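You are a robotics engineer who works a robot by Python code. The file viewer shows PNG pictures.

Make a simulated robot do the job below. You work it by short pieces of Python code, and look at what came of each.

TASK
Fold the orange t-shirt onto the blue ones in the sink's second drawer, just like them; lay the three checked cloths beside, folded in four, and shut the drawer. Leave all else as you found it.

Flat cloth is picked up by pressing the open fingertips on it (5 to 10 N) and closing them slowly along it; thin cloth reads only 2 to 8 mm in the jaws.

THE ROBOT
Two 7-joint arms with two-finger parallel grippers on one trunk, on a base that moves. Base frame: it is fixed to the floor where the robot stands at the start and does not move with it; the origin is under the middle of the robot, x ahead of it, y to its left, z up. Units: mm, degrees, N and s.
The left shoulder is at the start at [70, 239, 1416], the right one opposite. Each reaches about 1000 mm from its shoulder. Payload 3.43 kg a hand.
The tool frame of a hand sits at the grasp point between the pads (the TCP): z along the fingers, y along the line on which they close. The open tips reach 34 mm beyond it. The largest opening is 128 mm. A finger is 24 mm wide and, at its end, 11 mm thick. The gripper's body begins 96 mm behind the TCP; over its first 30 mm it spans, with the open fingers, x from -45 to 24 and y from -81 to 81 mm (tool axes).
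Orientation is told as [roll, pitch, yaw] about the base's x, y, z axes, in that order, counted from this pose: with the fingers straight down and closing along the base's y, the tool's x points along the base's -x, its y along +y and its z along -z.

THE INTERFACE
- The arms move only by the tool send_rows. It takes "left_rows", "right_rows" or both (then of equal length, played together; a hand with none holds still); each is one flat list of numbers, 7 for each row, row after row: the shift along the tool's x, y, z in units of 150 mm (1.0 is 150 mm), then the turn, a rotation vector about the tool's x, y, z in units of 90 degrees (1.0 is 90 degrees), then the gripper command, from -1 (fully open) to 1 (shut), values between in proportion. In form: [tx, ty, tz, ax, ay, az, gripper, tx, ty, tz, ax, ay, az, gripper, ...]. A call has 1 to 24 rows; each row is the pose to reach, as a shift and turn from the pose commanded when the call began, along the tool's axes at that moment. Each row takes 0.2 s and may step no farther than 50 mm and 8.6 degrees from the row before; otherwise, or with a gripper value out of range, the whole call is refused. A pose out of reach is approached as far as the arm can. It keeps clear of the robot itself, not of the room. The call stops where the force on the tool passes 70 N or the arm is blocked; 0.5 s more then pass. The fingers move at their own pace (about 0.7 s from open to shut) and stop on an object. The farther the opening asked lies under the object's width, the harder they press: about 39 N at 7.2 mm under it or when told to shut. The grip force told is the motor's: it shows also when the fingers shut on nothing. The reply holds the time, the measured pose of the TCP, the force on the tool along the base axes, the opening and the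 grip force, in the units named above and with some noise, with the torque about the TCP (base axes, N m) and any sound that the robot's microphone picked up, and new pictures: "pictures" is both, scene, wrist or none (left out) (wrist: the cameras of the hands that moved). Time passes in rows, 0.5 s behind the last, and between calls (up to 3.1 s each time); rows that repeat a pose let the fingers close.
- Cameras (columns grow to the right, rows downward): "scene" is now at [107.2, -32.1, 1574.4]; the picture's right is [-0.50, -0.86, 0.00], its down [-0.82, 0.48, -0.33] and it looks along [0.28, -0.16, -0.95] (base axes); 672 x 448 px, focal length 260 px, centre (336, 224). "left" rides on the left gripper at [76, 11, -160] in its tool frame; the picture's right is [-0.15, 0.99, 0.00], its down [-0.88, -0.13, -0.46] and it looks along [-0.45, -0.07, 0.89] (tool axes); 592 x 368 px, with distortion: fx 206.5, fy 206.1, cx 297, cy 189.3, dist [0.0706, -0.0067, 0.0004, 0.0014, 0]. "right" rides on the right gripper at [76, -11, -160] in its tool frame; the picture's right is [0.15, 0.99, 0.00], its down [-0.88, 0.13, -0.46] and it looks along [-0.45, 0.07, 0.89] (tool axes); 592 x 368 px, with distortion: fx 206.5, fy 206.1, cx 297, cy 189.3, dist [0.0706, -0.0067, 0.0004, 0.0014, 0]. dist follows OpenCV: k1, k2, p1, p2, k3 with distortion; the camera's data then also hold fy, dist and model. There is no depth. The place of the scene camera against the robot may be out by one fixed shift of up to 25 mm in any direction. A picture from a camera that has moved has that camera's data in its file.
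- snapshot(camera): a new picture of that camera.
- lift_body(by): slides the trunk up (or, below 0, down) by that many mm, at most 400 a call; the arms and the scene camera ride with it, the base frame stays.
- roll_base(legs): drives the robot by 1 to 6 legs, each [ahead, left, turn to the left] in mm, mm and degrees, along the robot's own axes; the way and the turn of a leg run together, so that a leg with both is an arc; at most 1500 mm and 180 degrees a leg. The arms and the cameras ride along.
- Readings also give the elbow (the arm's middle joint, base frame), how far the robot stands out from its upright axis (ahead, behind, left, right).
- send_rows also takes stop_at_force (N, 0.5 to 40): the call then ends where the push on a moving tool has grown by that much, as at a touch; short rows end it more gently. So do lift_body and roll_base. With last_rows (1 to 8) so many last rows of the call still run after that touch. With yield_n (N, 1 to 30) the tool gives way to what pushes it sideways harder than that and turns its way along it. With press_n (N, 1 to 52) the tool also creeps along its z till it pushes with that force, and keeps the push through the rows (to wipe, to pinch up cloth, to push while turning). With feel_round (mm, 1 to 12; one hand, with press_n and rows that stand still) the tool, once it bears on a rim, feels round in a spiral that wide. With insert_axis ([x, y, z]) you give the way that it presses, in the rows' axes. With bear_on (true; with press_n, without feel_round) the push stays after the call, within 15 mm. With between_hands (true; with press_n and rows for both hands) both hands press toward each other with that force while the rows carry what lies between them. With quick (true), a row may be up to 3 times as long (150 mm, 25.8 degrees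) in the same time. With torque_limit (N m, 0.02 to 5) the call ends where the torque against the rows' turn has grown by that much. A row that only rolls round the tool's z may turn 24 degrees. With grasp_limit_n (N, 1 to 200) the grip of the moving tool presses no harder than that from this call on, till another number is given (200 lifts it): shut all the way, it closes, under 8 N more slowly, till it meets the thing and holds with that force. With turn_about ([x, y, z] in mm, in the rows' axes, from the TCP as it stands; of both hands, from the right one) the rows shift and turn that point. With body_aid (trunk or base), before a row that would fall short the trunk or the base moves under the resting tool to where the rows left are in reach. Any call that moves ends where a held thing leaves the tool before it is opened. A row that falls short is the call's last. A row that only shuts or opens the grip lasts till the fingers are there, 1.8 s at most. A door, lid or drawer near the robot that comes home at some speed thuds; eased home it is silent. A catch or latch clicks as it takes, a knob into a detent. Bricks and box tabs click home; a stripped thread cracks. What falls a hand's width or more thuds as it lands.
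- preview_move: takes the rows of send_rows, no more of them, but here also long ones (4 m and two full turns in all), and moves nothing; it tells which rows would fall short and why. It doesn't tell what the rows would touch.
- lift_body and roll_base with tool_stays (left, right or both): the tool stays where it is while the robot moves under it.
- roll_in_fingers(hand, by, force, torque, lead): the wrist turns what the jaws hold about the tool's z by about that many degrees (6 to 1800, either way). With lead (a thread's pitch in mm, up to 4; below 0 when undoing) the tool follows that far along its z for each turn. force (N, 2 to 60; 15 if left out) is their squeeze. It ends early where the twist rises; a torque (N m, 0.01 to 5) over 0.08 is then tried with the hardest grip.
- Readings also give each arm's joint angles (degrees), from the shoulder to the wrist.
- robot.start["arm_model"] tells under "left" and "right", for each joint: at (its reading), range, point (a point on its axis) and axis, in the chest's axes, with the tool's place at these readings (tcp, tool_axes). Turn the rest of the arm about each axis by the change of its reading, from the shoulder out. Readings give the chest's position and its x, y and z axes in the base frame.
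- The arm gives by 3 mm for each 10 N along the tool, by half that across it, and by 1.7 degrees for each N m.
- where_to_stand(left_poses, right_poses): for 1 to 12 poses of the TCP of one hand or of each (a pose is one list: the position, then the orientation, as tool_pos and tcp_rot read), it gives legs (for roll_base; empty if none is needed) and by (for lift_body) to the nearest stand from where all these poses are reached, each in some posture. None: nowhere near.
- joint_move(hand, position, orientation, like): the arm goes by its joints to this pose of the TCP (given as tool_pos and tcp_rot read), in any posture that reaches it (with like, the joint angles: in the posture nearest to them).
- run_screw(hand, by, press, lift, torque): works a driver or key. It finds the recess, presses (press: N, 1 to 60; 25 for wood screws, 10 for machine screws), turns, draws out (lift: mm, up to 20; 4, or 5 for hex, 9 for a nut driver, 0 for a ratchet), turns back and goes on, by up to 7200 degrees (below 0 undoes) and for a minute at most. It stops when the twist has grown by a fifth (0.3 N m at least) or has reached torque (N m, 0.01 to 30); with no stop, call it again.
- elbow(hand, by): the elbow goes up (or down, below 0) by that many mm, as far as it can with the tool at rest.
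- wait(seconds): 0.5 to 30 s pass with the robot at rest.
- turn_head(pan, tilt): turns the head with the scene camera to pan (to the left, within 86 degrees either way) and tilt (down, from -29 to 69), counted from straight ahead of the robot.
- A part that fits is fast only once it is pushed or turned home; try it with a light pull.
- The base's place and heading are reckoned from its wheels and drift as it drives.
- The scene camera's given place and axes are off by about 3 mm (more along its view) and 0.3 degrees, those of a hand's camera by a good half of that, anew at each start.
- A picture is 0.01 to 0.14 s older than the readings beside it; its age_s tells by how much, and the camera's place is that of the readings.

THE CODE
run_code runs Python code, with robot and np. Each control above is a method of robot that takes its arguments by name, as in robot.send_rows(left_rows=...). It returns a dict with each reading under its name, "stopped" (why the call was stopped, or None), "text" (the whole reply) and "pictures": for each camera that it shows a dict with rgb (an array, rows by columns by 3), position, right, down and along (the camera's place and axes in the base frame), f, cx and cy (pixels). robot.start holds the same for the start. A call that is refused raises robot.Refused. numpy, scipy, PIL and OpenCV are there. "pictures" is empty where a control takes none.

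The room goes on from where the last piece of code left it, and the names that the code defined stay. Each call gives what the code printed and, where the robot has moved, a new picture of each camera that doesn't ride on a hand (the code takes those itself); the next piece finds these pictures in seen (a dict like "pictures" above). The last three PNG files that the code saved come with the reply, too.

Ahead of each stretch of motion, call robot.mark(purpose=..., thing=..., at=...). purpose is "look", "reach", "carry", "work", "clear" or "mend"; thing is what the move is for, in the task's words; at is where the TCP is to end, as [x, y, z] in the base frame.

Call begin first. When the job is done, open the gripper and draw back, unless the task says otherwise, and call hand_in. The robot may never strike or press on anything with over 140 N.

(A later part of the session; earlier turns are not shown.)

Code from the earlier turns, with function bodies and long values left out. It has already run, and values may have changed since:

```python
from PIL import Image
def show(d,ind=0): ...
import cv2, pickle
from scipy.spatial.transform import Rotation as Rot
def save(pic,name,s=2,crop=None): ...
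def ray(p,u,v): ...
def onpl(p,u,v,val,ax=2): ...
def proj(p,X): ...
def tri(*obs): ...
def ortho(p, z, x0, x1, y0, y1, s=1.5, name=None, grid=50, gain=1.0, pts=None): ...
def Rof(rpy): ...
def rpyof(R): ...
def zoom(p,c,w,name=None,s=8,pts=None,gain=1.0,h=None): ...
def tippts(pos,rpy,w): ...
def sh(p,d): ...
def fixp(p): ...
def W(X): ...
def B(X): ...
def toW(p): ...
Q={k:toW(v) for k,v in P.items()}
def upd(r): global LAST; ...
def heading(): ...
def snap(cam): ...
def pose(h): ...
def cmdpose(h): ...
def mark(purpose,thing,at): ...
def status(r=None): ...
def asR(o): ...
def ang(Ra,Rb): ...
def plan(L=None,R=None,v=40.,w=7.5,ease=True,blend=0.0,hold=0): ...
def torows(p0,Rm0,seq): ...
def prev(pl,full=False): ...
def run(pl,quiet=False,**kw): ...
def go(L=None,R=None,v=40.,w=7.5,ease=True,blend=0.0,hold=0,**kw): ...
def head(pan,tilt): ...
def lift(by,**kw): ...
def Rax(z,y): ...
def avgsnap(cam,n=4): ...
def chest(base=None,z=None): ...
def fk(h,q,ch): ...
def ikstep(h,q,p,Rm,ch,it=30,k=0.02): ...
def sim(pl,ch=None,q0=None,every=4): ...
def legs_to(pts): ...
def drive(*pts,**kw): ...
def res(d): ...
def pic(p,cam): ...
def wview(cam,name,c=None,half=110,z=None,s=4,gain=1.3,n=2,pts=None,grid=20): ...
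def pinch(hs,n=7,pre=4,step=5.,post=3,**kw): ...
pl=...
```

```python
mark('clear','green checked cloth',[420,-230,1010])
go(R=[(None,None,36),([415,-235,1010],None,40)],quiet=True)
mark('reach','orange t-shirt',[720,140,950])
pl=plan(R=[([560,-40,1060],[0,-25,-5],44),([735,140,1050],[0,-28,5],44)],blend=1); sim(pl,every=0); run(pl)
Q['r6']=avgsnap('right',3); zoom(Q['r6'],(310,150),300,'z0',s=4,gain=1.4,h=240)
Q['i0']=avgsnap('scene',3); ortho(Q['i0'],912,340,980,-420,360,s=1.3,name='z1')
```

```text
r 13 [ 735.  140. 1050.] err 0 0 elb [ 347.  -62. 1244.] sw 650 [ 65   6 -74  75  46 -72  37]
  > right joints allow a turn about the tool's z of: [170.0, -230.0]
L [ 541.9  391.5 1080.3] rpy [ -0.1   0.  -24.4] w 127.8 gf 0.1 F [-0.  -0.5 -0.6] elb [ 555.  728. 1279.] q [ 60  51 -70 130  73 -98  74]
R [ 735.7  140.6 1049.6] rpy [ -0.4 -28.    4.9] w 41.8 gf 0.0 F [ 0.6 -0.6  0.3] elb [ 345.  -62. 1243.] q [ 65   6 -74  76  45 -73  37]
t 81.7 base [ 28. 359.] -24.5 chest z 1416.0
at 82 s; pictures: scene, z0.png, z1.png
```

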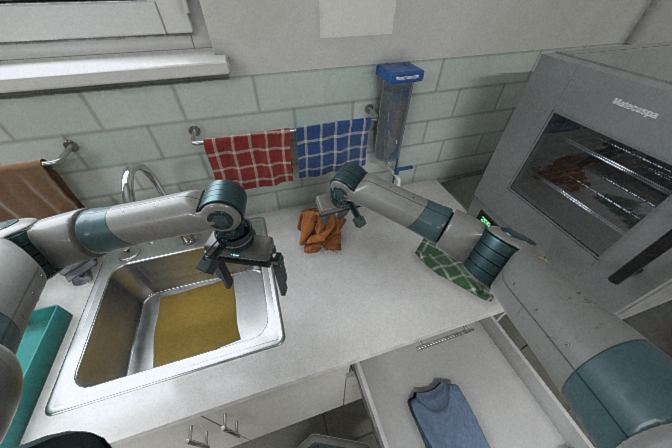

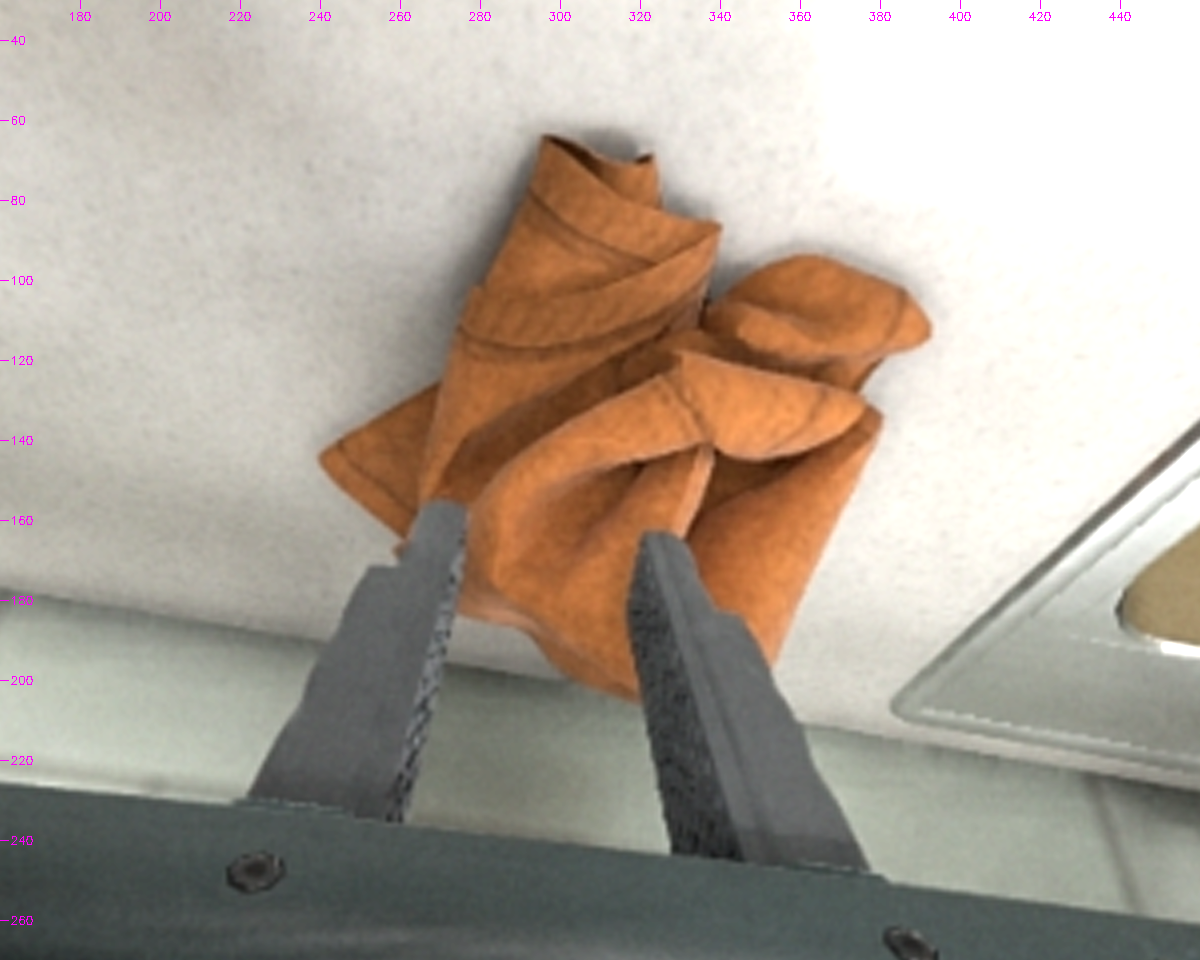

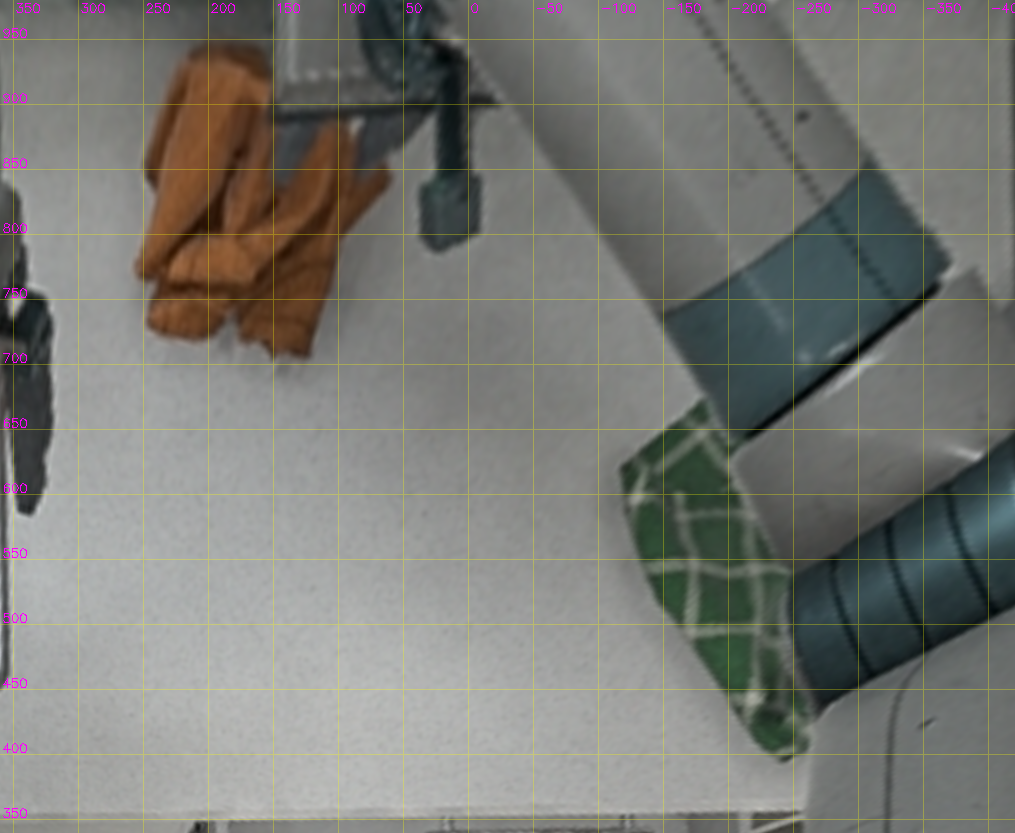

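```python
Q['g1c']=sh(Q['g1'],np.array([-4,-8,4.]))
for nm,a,b in [('N',(340,86),(324.5,249.5)),('backL',(296,63),(340.7,249)),('under',(323,68.5),(333,251)),('hemcorner',(239.5,145),(345.8,219)),('topfold',(331,118),(324.5,240.5)),('sleeve',(393,113),(304,250.5)),('tip2',(380.5,135),(299,243.5))]:
    print(nm,tri((Q['r6'],*a),(Q['g1c'],*b)))
print(tri((Q['r6'],296,63),(Q['r1'],447/2,393/2)))
zoom(Q['r6'],(335,105),130,'z0',s=9,gain=1.5,h=110)
zoom(Q['r1'],(265,215),130,'z1',s=8,gain=1.5,h=60)
```

```text
N (array([714.4, 176.5, 916.1]), [array([0.2, 1.1]), array([0.2, 0.2])])
backL (array([702.9, 122.2, 914.6]), [array([0.2, 0.3]), array([0.1, 0. ])])
under (array([699.5, 151. , 917.9]), [array([0. , 0.1]), array([0., 0.])])
hemcorner (array([836.4,  60.7, 919. ]), [array([ 0.1, -0.1]), array([ 0. , -0.1])])
topfold (array([734.1, 172.3, 944.1]), [array([-0.1, -1.9]), array([-0.3, -0.5])])
sleeve (array([724.3, 246.5, 925.1]), [array([ 0. , -0.3]), array([-0. , -0.1])])
tip2 (array([765.5, 256.2, 916.4]), [array([-0.1,  0.9]), array([0.1, 0.3])])
(array([704.1, 122.1, 911.9]), [array([0. , 0.3]), array([-0. , -0.2])])
at 82 s; pictures: z0.png, z1.png
```

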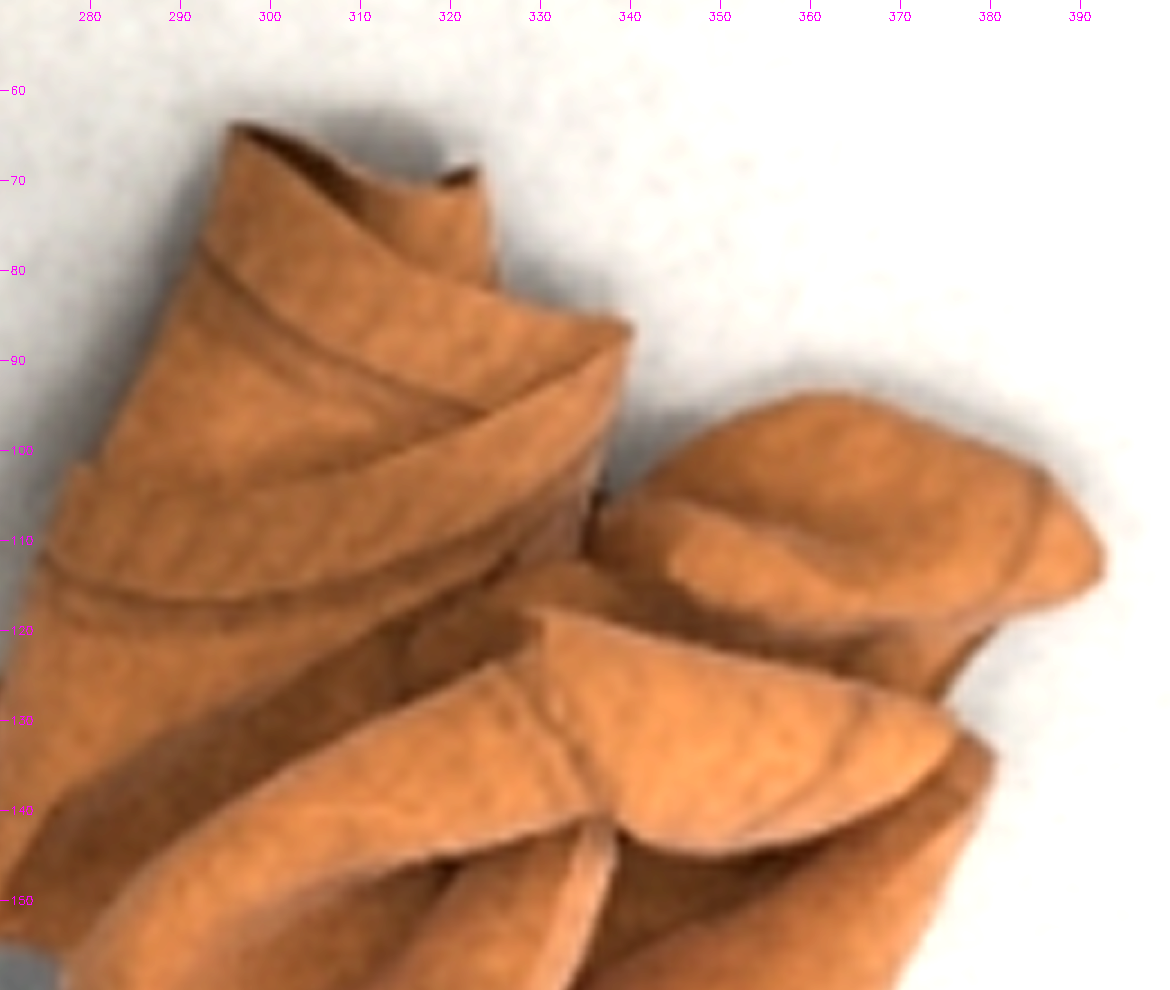

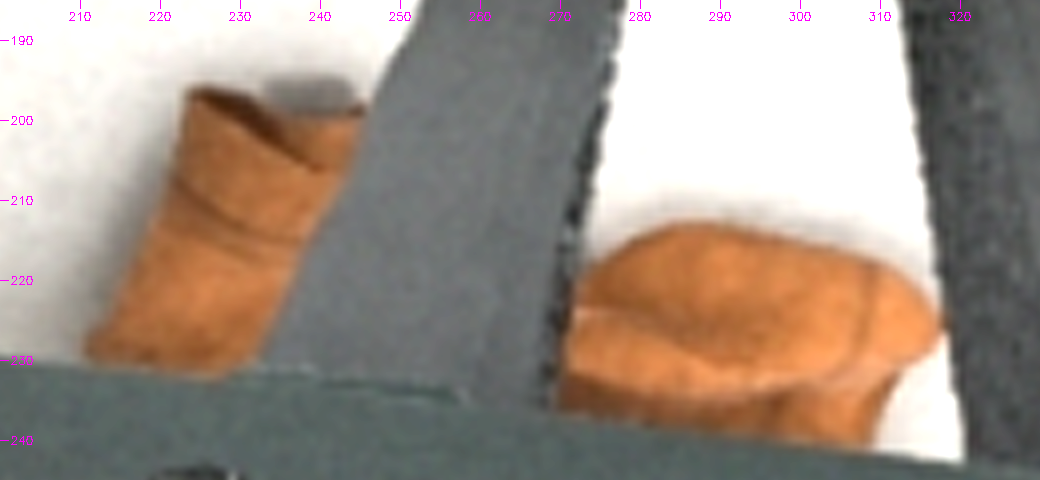

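```python
pl=plan(L=[([705,295,1015],[0,-35,-65],44)]); sim(pl,every=0); rr=prev(pl)
if 'every row' in rr['text']:
    mark('reach','orange t-shirt',[724,235,945]); run(pl)
    Q['l6']=avgsnap('left',3); zoom(Q['l6'],(270,165),240,'z0',s=5,gain=1.6,h=180)
```

```text
l 8 [ 705.  295. 1015.] err 0 0 elb [ 541.  736. 1245.] sw 517 [ 53  51 -71 106  57 -52  15]
every row is in reach
  > left joints allow a turn about the tool's z of: [250.0, -220.0]
L [ 704.8  295.2 1015.1] rpy [  0.  -34.9 -64.8] w 43.9 gf 0.1 F [-0.5 -0.5  2.9] elb [ 538.  738. 1250.] q [ 53  52 -72 107  56 -52  16]
R [ 736.3  140.6 1049.5] rpy [ -0.4 -28.1   4.9] w 41.8 gf 0.0 F [ 1.  -0.9  0.5] elb [ 345.  -62. 1242.] q [ 65   6 -74  76  45 -73  37]
t 84.8 base [ 28. 359.] -24.5 chest z 1415.3
at 85 s; pictures: scene, z0.png
```

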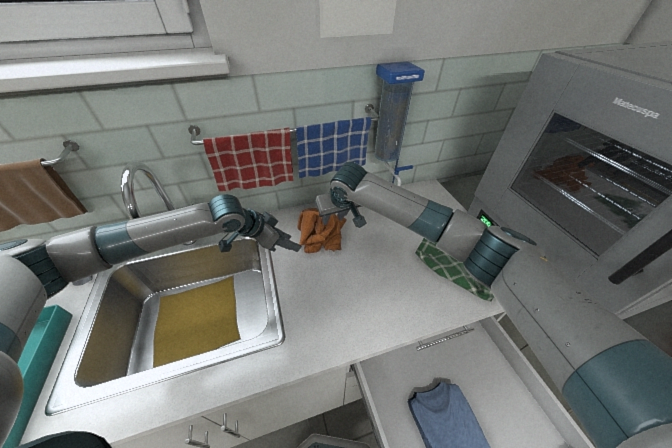

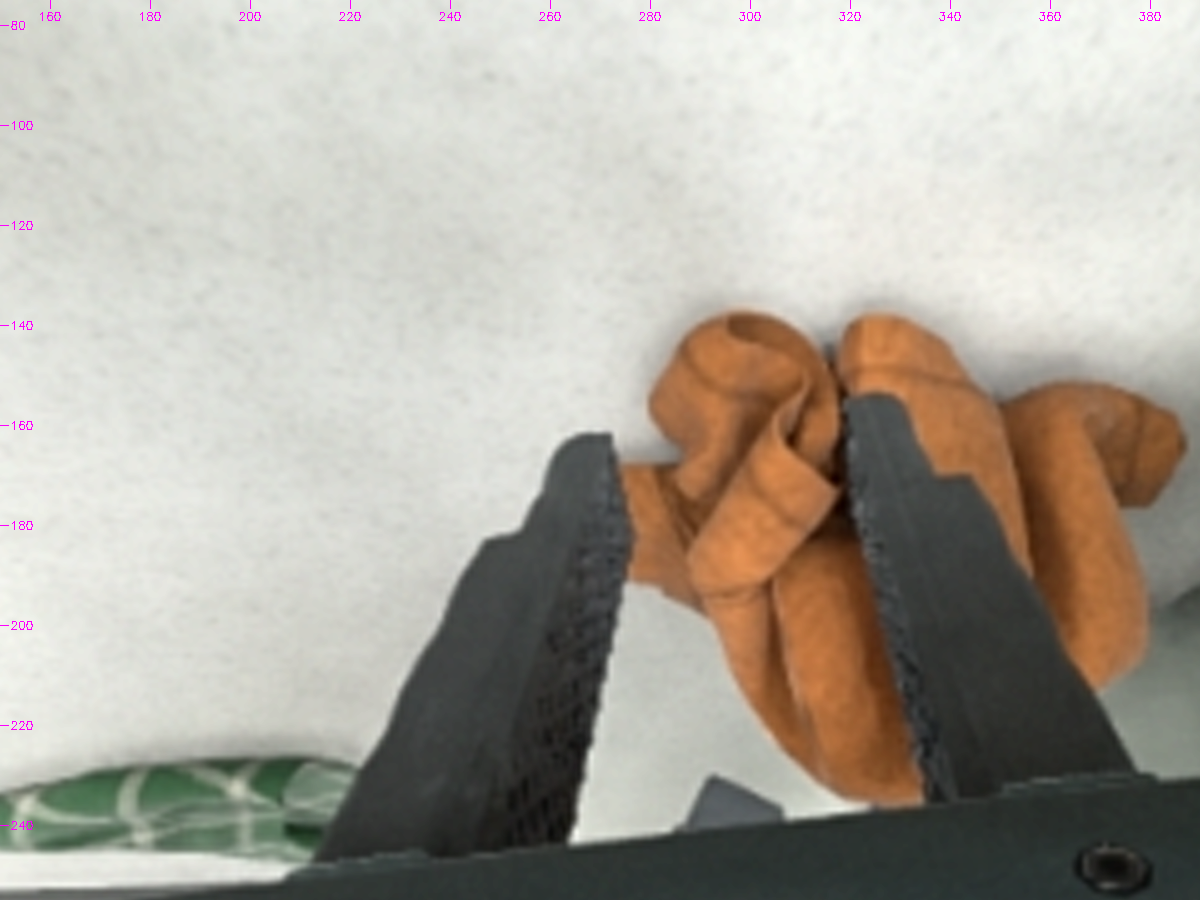

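```python
Q['l6']=avgsnap('left',8); im=zoom(Q['l6'],(305,170),80,None,s=14,gain=1.7,h=80)
im=cv2.addWeighted(im,1.8,cv2.GaussianBlur(im,(0,0),14),-0.8,0)
Image.fromarray(im[::-1,::-1]).save('z0.png')
```

```text
at 85 s; pictures: z0.png
```

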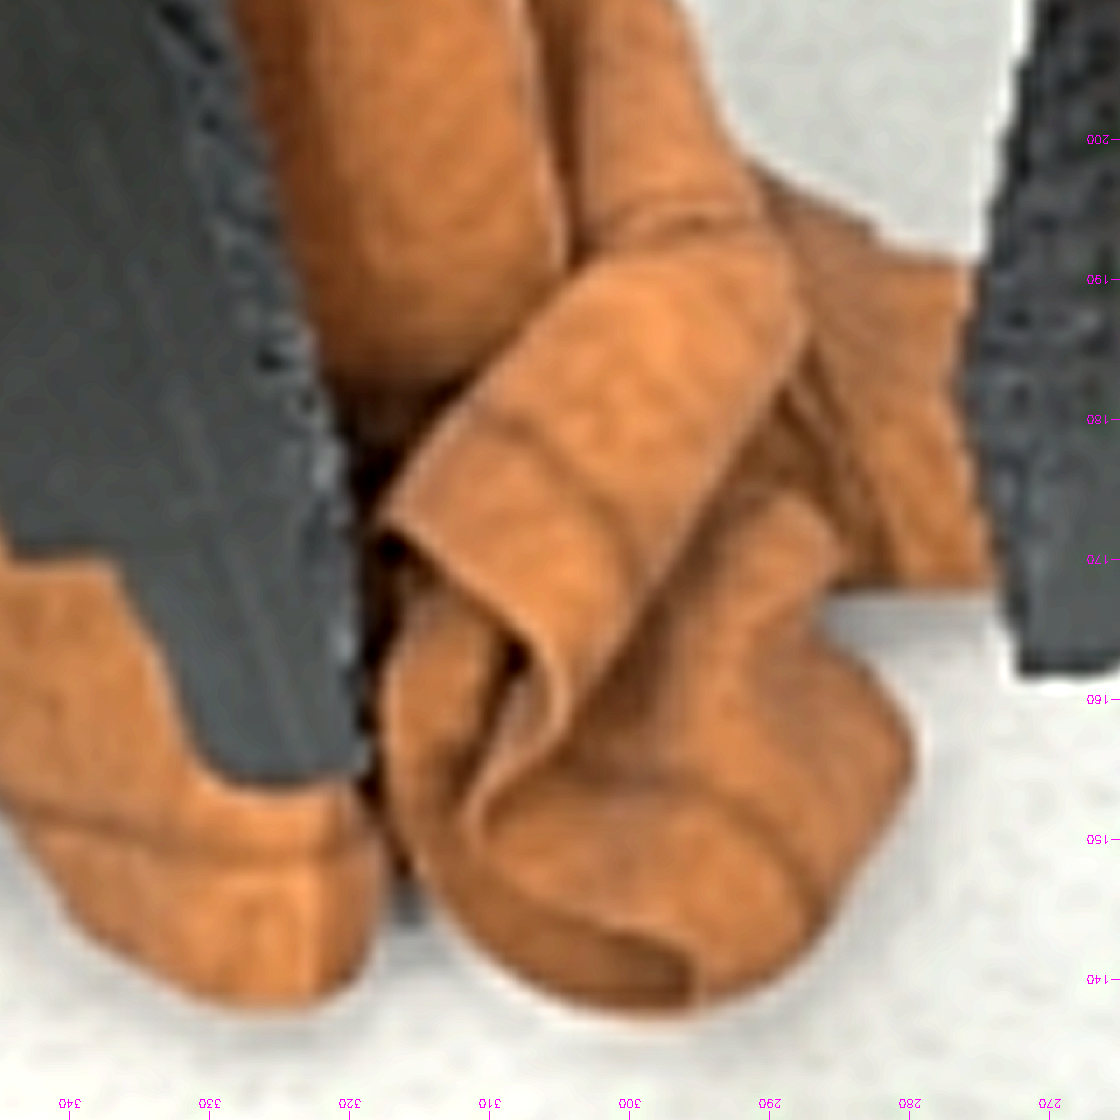

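```python
def Rt(tilt,az,cam):
    """fingers lean by tilt toward azimuth az; cam = azimuth of the tool's x (camera side) when upright"""
    R_=Rof([0,0,cam-180]); a=np.radians(az); ax=np.array([np.sin(a),-np.cos(a),0.])
    return Rot.from_rotvec(ax*np.radians(tilt)).as_matrix()@R_
def tcp(tip,Rm): return np.array(tip,float)-34*Rm[:,2]
RG=Rt(12,0,90); print(RG.round(2))
T0=tcp([719,210,916],RG)
pl=plan(L=[([640,400,1050],[0,-40,-65]),([600,440,1060],[0,-45,-65])],R=[([715,160,1030],Rt(20,0,140),26),(T0-45*RG[:,2],RG,26)],blend=1)
sim(pl,every=0); rr=prev(pl)
if 'every row' in rr['text']:
    mark('reach','orange t-shirt',T0); run(pl)
    Q['r7']=avgsnap('right',3); zoom(Q['r7'],(300,150),160,'z0',s=6,gain=1.5,pts=tippts(B(T0)*0+T0,rpyof(RG),26))
```

```text
[[-0.    0.98  0.21]
 [ 1.    0.    0.  ]
 [-0.    0.21 -0.98]]
l 13 [ 600.  440. 1060.] err 0 0 elb [ 435.  897. 1336.] sw 387 [ 38  79 -69 131  45 -31  25]
r 13 [703. 210. 993.] err 0 0 elb [ 354.   59. 1185.] sw 692 [ 54 -10 -56  62  33 -91 120]
every row is in reach
  > left joints allow a turn about the tool's z of: [230.0, -210.0]
  > right joints allow a turn about the tool's z of: [60.0, -310.0]
L [ 601.1  439.9 1059.9] rpy [ -0.4 -45.  -64.9] w 43.9 gf 0.0 F [ 0.1 -0.1  2.9] elb [ 430.  896. 1338.] q [ 38  80 -68 131  46 -30  24]
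R [702.8 209.4 993.1] rpy [ 11.9   0.3 -89.9] w 25.2 gf 0.1 F [ 0.3 -0.2  0.3] elb [ 350.   56. 1184.] q [ 54  -9 -56  62  33 -91 120]
t 88.9 base [ 28. 359.] -24.5 chest z 1415.2
at 89 s; pictures: scene, z0.png
```

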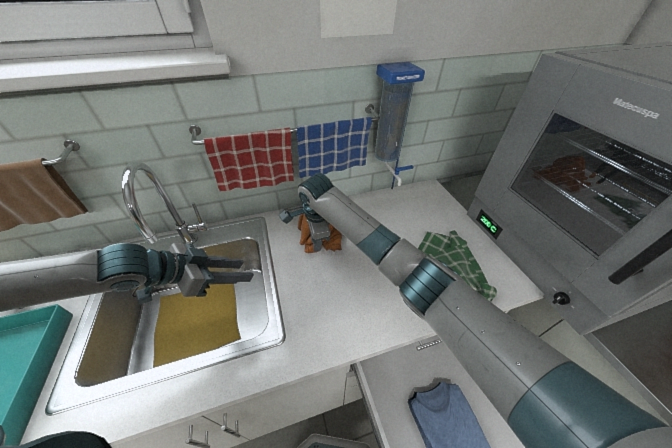

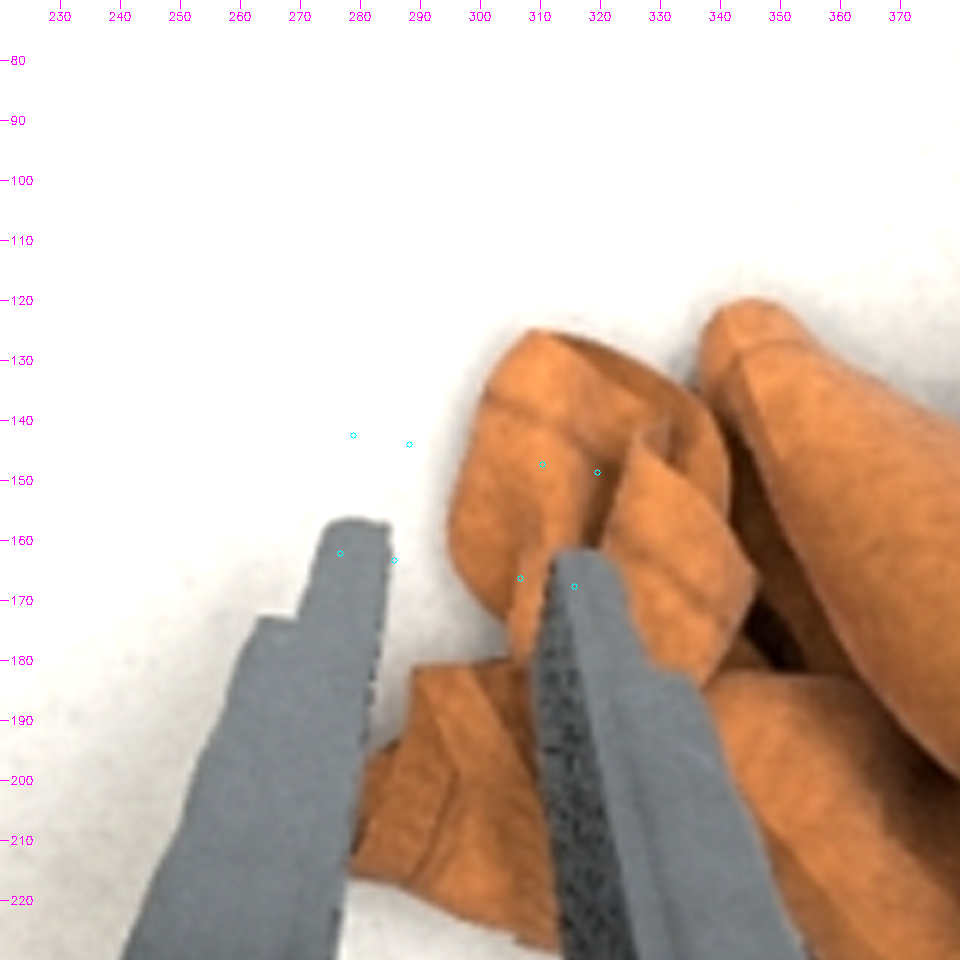

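```python
T0=tcp([722,208,916],RG)
go(R=[(T0+[0,0,2],RG,27)],v=20,quiet=True)
p,Rm=cmdpose('right'); r=run({'right':[(p,Rm,27)]*3},press_n=5)
p,Rm=cmdpose('right')
seq=[(p-Rm[:,1]*(27-w)/2,Rm,w) for w in (22.5,18,13.5,9,4.5,0,0,0)]
run({'right':seq},press_n=5)
Q['r8']=avgsnap('right',2); zoom(Q['r8'],(300,150),160,'z0',s=6,gain=1.3)
```

```text
> right joints allow a turn about the tool's z of: [60.0, -300.0]
L [ 600.5  439.9 1060.2] rpy [ -0.3 -45.1 -64.9] w 43.9 gf 0.0 F [-0.2  0.1  3.1] elb [ 430.  896. 1338.] q [ 38  80 -68 131  46 -30  24]
R [715.3 208.1 948.7] rpy [ 12.   -0.4 -89.8] w 25.2 gf 0.0 F [-0.5 -0.2  5. ] elb [ 351.   75. 1182.] q [ 53 -12 -57  53  31 -84 116]
t 91.3 base [ 28. 359.] -24.5 chest z 1415.3
  > right joints allow a turn about the tool's z of: [60.0, -300.0]
L [ 600.8  439.9 1059.9] rpy [ -0.3 -45.  -64.9] w 43.9 gf 0.0 F [0.1 0.4 4. ] elb [ 430.  896. 1338.] q [ 38  80 -68 131  46 -30  24]
R [704.  208.2 946.5] rpy [ 12.4  -0.4 -89.7] w 2.7 gf 8.2 F [ 2.5 -0.4  6.7] elb [ 342.   67. 1170.] q [ 52 -10 -57  57  31 -85 118]
t 93.2 base [ 28. 359.] -24.5 chest z 1415.2
at 94 s; pictures: scene, z0.png
```

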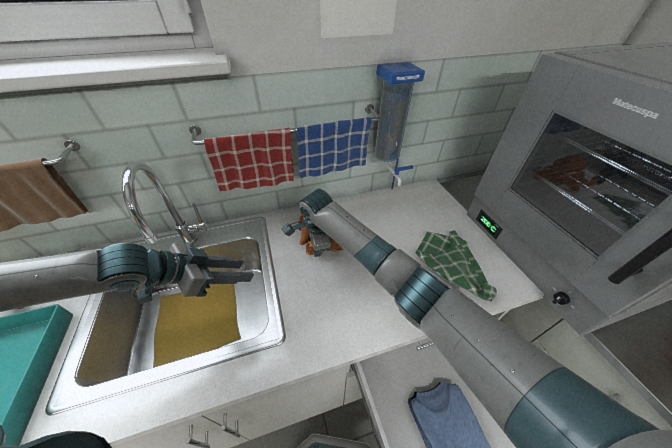

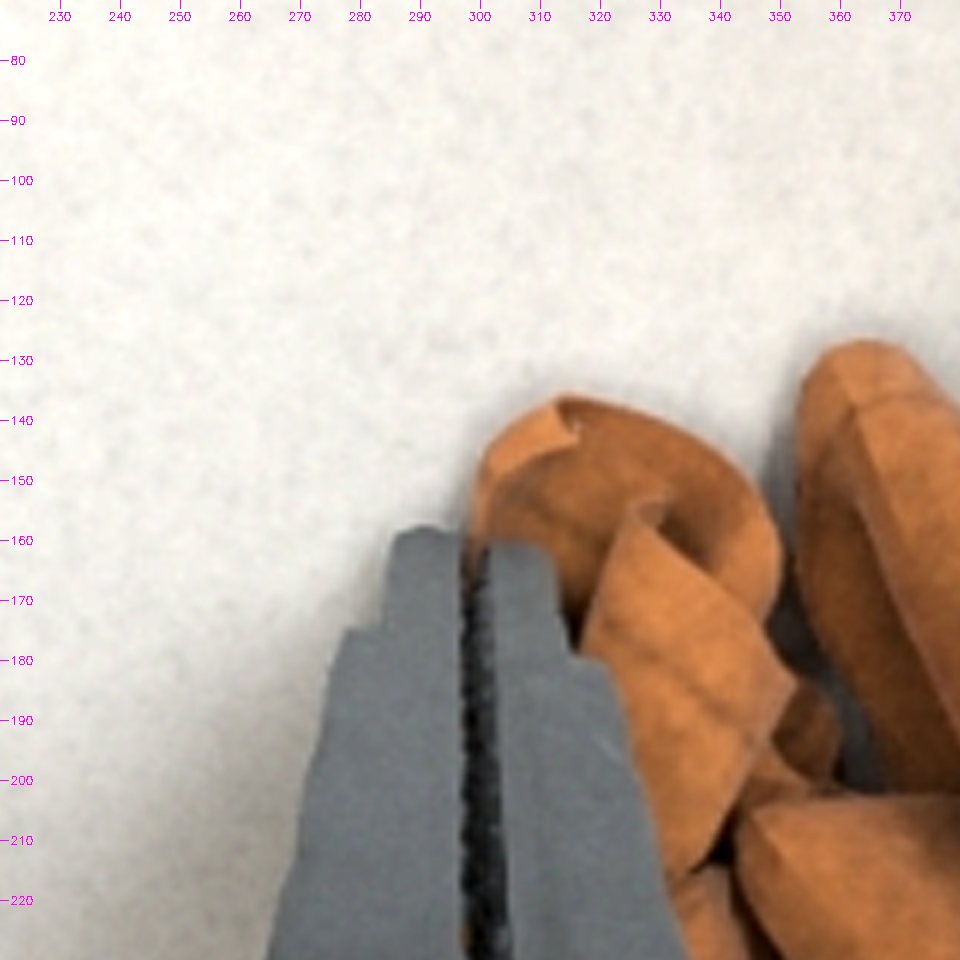

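```python
p,Rm=cmdpose('right')
pl=plan(R=[(p+[-5,0,40],Rm,0),([670,190,1130],Rt(25,10,130)),([630,150,1280],Rt(50,15,200)),([590,110,1400],Rt(70,20,270))],blend=1.2,v=30)
sim(pl,every=4); rr=prev(pl)
if 'every row' in rr['text']:
    mark('work','orange t-shirt',[590,110,1400]); run(pl)
```

```text
r 0 [702. 208. 959.] err 0 0 elb [ 345.   66. 1173.] sw 701 [ 52 -10 -56  58  31 -86 118]
r 4 [ 682.  198. 1068.] err 0 0 elb [ 341.    4. 1188.] sw 626 [ 55  -2 -58  81  36 -95 105]
r 8 [ 663.  183. 1155.] err 0 0 elb [ 338.  -57. 1224.] sw 560 [ 61   6 -60  97  41 -95  85]
r 12 [ 647.  167. 1217.] err 0 0 elb [ 325. -112. 1262.] sw 503 [ 67  13 -64 109  42 -89  66]
r 16 [ 630.  150. 1278.] err 0 0 elb [ 298. -167. 1304.] sw 462 [ 72  22 -66 117  45 -79  43]
r 20 [ 613.  133. 1330.] err 0 0 elb [ 274. -203. 1349.] sw 426 [ 78  28 -70 124  42 -72  22]
r 24 [ 596.  116. 1381.] err 0 0 elb [ 234. -240. 1392.] sw 404 [ 85  36 -73 128  41 -61  -1]
r 26 [ 590.  110. 1400.] err 0 0 elb [ 216. -252. 1409.] sw 401 [ 87  39 -75 128  42 -55 -11]
every row is in reach
  > right joints allow a turn about the tool's z of: [250.0, -250.0]
L [ 600.7  439.9 1059.9] rpy [ -0.4 -45.  -64.9] w 43.9 gf 0.1 F [ 0.5 -0.1  2.4] elb [ 429.  897. 1339.] q [ 37  80 -68 131  46 -30  24]
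R [ 590.6  107.6 1398.8] rpy [-68.5 -19.2 102.5] w 2.7 gf 7.1 F [ 1.8  0.2 -0.6] elb [ 216. -255. 1410.] q [ 88  38 -75 129  42 -56 -10]
t 102.2 base [ 28. 359.] -24.5 chest z 1416.0
at 102 s; pictures: scene
```

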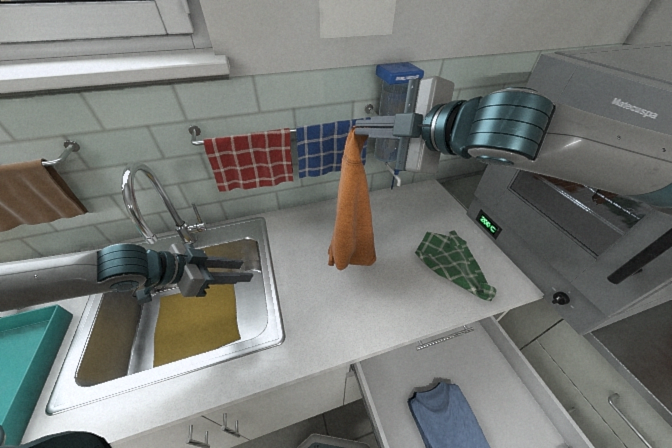

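```python
Q['j0']=avgsnap('scene',4); zoom(Q['j0'],(355,195),120,'z0',s=6,gain=1.4,h=170)
Q['l9']=avgsnap('left',2); save(Q['l9'],'z1')
Q['r9']=avgsnap('right',2); save(Q['r9'],'z2')
```

```text
at 105 s; pictures: z0.png, z1.png, z2.png
```

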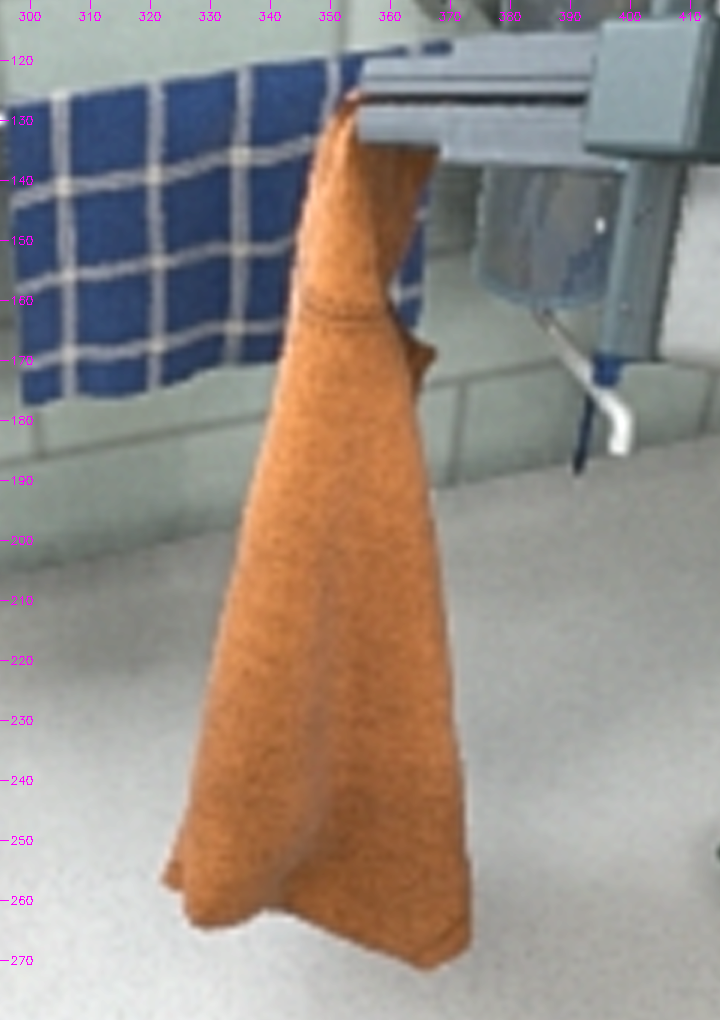

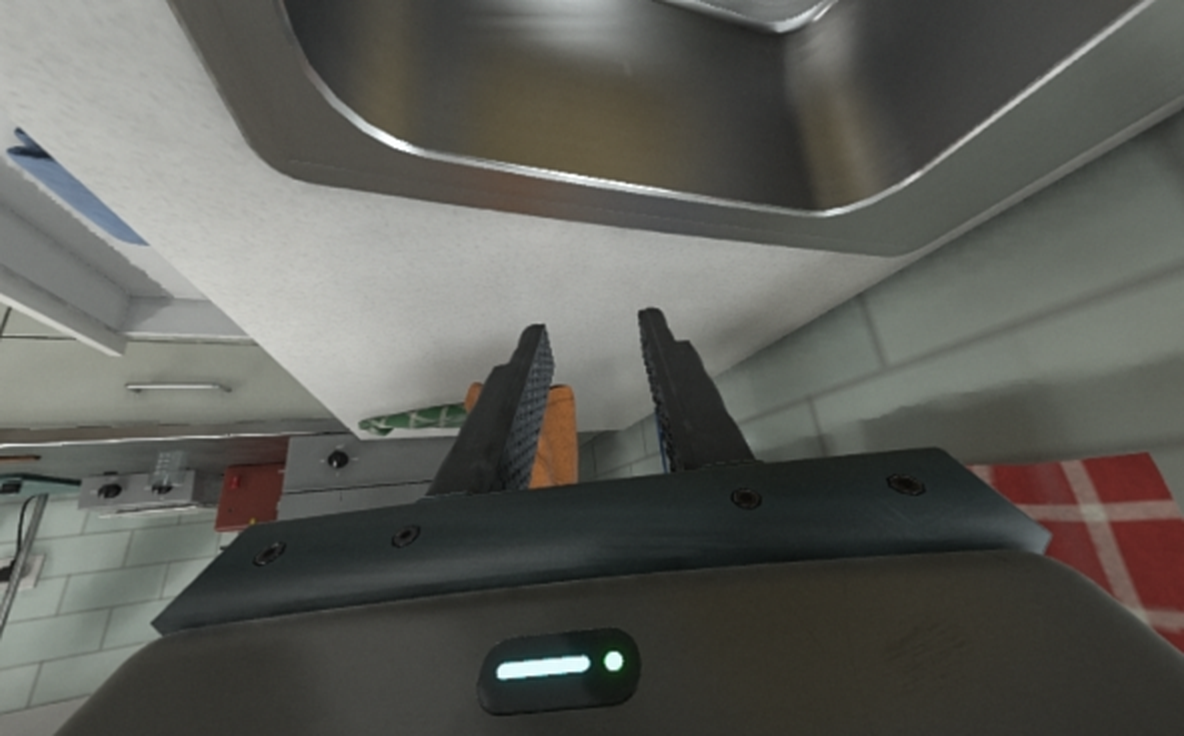

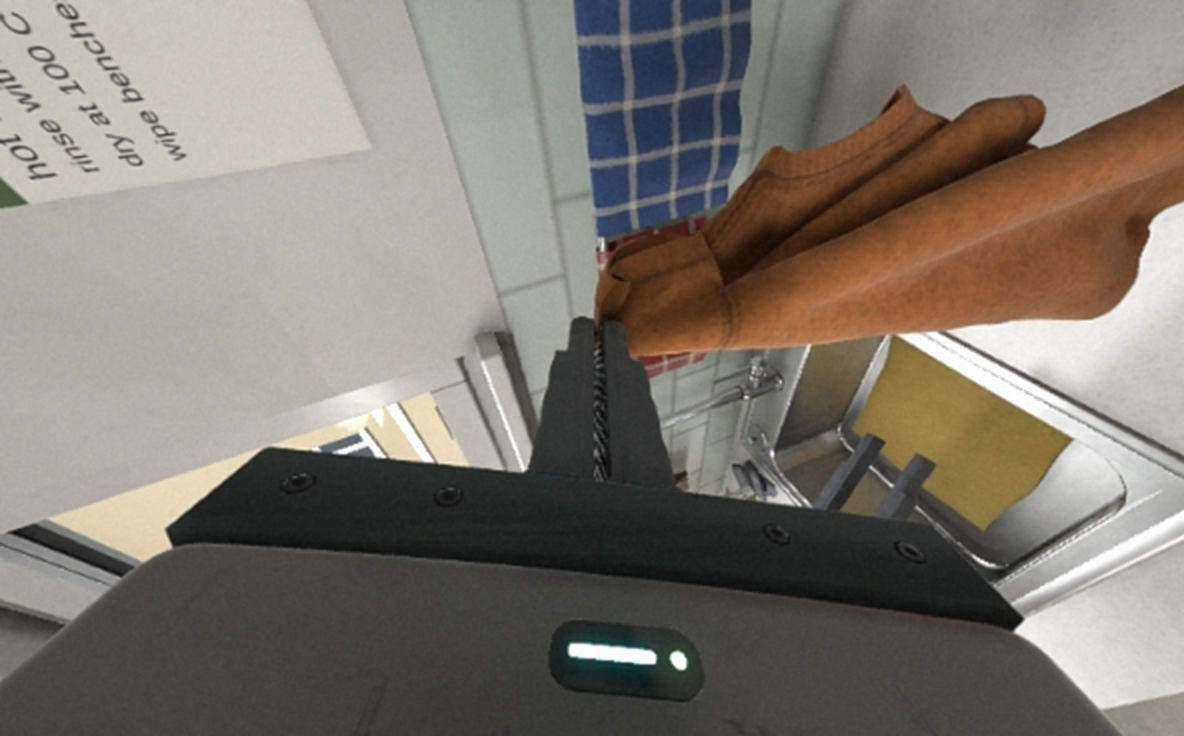

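```python
p,Rm=pose('right'); tip=p+34*Rm[:,2]; print('tip',tip.round())
print('neck1',tri((Q['j0'],367.5,169),(Q['r9'],777/2,147/2)))
print('seam',tri((Q['j0'],358,162.5),(Q['r9'],727/2,300/2)))
print('hem bulge',tri((Q['j0'],330,264),(Q['r9'],1110/2,315/2),(Q['l9'],472/2,385/2)))
print('low corner',tri((Q['j0'],323,257),(Q['l9'],568/2,385/2)))
for nm,uv in [('neck2',(903,86)),('sh2',(1040,100))]:
    o,d=ray(Q['r9'],uv[0]/2,uv[1]/2); print(nm,[(o+d*t).round() for t in (260,300,340,380,420)])
```

```text
tip [ 621.  118. 1387.]
neck1 (array([ 665. ,   70.6, 1254.1]), [array([-0. , -0.2]), array([ 0.4, -0.1])])
seam (array([ 613.4,  118. , 1312.1]), [array([-0.1, -0.4]), array([ 0.8, -0. ])])
hem bulge (array([ 572.5,  206.4, 1005.7]), [array([-3.4,  5.8]), array([ 4.4, -7. ]), array([3.6, 7.3])])
low corner (array([652.5, 200.6, 981.7]), [array([-1. , -3.8]), array([-4.9, -3.3])])
neck2 [array([ 621.,   42., 1236.]), array([ 645.,   51., 1205.]), array([ 668.,   59., 1174.]), array([ 692.,   68., 1142.]), array([ 715.,   77., 1111.])]
sh2 [array([ 583.,   46., 1213.]), array([ 600.,   55., 1178.]), array([ 618.,   65., 1144.]), array([ 636.,   74., 1109.]), array([ 653.,   84., 1074.])]
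at 105 s; pictures: none, as the robot has not moved
```

```python
pl=plan(R=[([560,110,1405],Rt(70,27,337),0),([530,110,1410],Rt(70,35,405))],L=[([580,400,1100],Rt(62,-72,108),60),([555,360,1130],Rt(80,-80,100),70)],v=30)
sim(pl,every=6); rr=prev(pl)
if 'every row' in rr['text']:
    mark('reach','orange t-shirt',[555,360,1130]); run(pl)
```

```text
l 0 [ 599.  438. 1062.] err 0 0 elb [ 432.  897. 1336.] sw 390 [ 37  79 -68 130  46 -29  24]
l 6 [ 585.  409. 1091.] err 0 0 elb [ 425.  901. 1334.] sw 386 [ 33  80 -66 131  37 -16  28]
l 12 [ 568.  381. 1114.] err 0 0 elb [ 418.  900. 1310.] sw 395 [ 22  77 -57 129  26  -3  32]
l 17 [ 555.  360. 1130.] err 0 0 elb [ 414.  892. 1281.] sw 407 [ 17  74 -52 127  24   7  31]
r 0 [ 589.  108. 1399.] err 0 0 elb [ 214. -255. 1413.] sw 400 [ 88  39 -76 128  41 -54 -14]
r 6 [ 567.  109. 1404.] err 0 0 elb [ 181. -269. 1469.] sw 390 [ 99  44 -89 130  41 -42 -51]
r 12 [ 546.  110. 1407.] err 0 0 elb [ 151. -271. 1524.] sw 385 [ 111   46 -103  131   37  -29  -87]
r 17 [ 530.  110. 1410.] err 0 0 elb [ 130. -262. 1574.] sw 385 [ 122   46 -116  131   31  -18 -110]
every row is in reach
  > left joints allow a turn about the tool's z of: [300.0, -180.0]
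  > right joints allow a turn about the tool's z of: [360.0, -140.0]
L [ 554.8  359.6 1129.2] rpy [  0.4 -80.  -80.5] w 68.3 gf 0.1 F [0.7 0.2 5. ] elb [ 410.  892. 1282.] q [ 15  74 -51 127  23   7  31]
R [ 530.4  109.8 1410.2] rpy [  25.    67.6 -118.2] w 2.4 gf 7.3 F [ 1.  -0.1 -1.2] elb [ 128. -261. 1579.] q [ 123   45 -117  132   31  -18 -109]
t 109.6 base [ 28. 359.] -24.5 chest z 1415.5
at 110 s; pictures: scene
```

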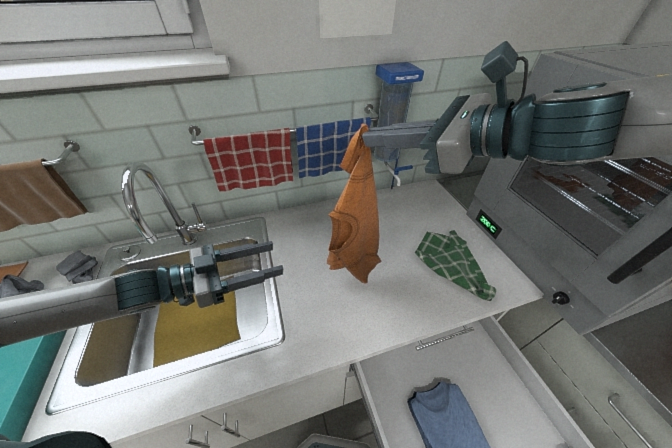

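```python
def rot180(p,name,s=2,gain=1.2):
    im=cv2.resize(p['rgb'],None,fx=s,fy=s,interpolation=cv2.INTER_CUBIC); Image.fromarray(np.clip(im*gain,0,255).astype(np.uint8)[::-1,::-1]).save(name+'.png')
Q['k0']=avgsnap('scene',4); zoom(Q['k0'],(355,215),140,'z0',s=5,gain=1.4,h=200)
Q['l10']=avgsnap('left',2); zoom(Q['l10'],(296,140),300,'z1',s=3,h=280,gain=1.3)
Q['r10']=avgsnap('right',2); save(Q['r10'],'z2')
```

```text
at 113 s; pictures: z0.png, z1.png, z2.png
```

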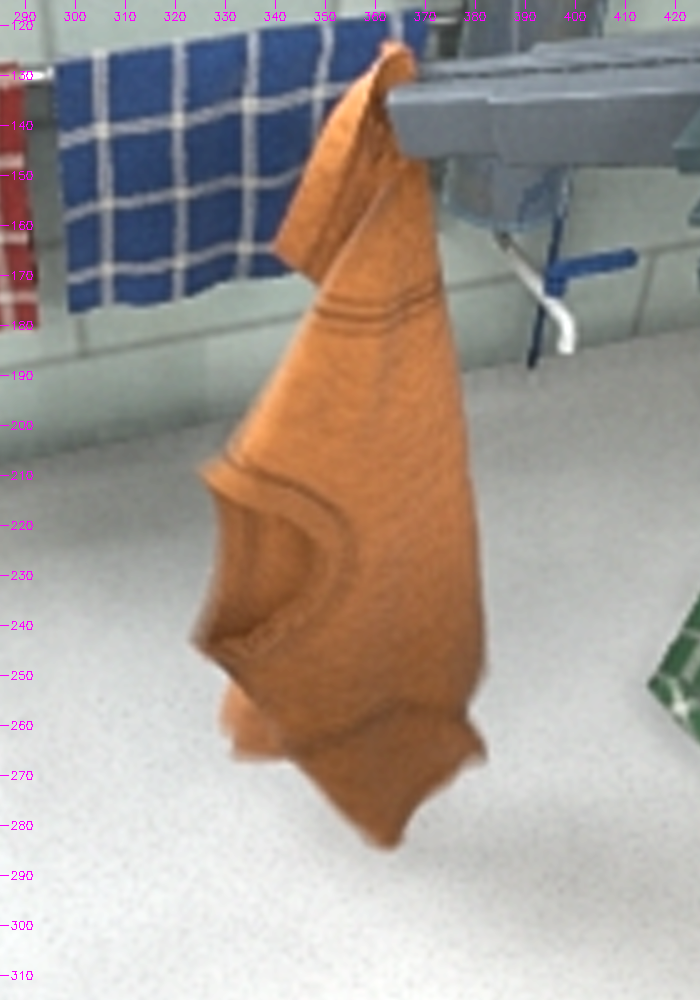

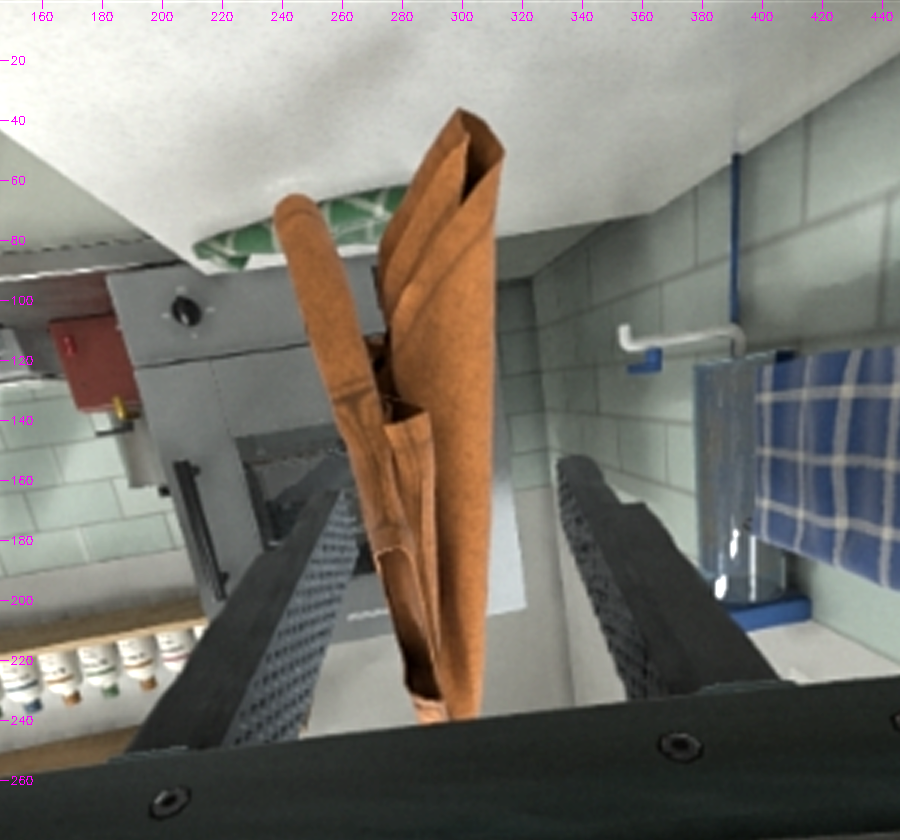

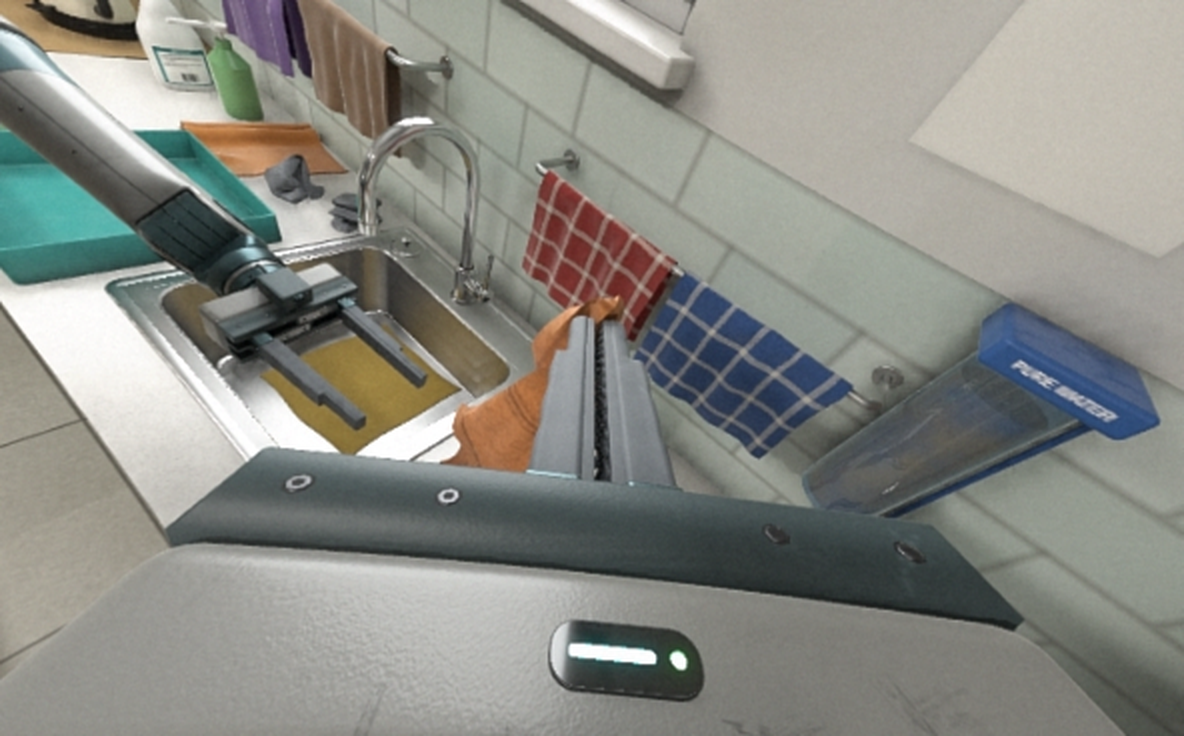

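```python
for nm,a,b in [('neck1',(325,209),(290,234)),('neck2',(323,243),(277,183)),('shoulder2',(342.5,265),(262,128)),('sleeve2 top',(362,285),(244,65)),('hem?',(331.5,266),(300,36)),('hem?b',(331.5,266),(313,50)),('hem?c',(329,259),(313,50))]:
    print(nm,tri((Q['k0'],*a),(Q['l10'],*b)))
print('neck1 r',tri((Q['k0'],325,209),(Q['r10'],458/2,407/2)))
p,Rm=pose('right'); print('tipR',(p+34*Rm[:,2]).round())
for uv in [(275,141),(289,138),(300,36),(313,50)]:
    o,d=ray(Q['l10'],*uv); print(uv,[(o+d*t).round() for t in (330,380,430,480)])
```

```text
neck1 (array([ 547.2,  209.8, 1256. ]), [array([0.1, 0.1]), array([0.1, 0.1])])
neck2 (array([ 540.5,  219.5, 1160.2]), [array([-0. , -0.1]), array([-0.1, -0.1])])
shoulder2 (array([ 530.9,  174.6, 1075.4]), [array([-0.3, -1.2]), array([-1.9, -1. ])])
sleeve2 top (array([520.6, 117.6, 971.6]), [array([-0.1, -1.2]), array([-1.9, -1.1])])
hem? (array([610.6, 182. , 963.6]), [array([-0.1, -0.2]), array([-0.4, -0.3])])
hem?b (array([616.8, 183.7, 975.9]), [array([-1.2, -4.1]), array([-7.9, -4.9])])
hem?c (array([625.6, 185.7, 982.5]), [array([-0.2, -0.5]), array([-1. , -0.7])])
neck1 r (array([ 546.6,  209.5, 1255.7]), [array([0.3, 0.4]), array([ 0.2, -0.6])])
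tipR [ 557.  128. 1398.]
(275, 141) [array([ 550.,  200., 1099.]), array([ 551.,  150., 1102.]), array([ 553.,  100., 1104.]), array([ 555.,   50., 1107.])]
(289, 138) [array([ 572.,  201., 1098.]), array([ 577.,  151., 1100.]), array([ 582.,  102., 1103.]), array([ 587.,   52., 1105.])]
(300, 36) [array([603., 223., 978.]), array([612., 176., 962.]), array([622., 130., 946.]), array([632.,  83., 931.])]
(313, 50) [array([618., 221., 994.]), array([630., 175., 980.]), array([642., 128., 967.]), array([654.,  81., 954.])]
at 113 s; pictures: none, as the robot has not moved
```

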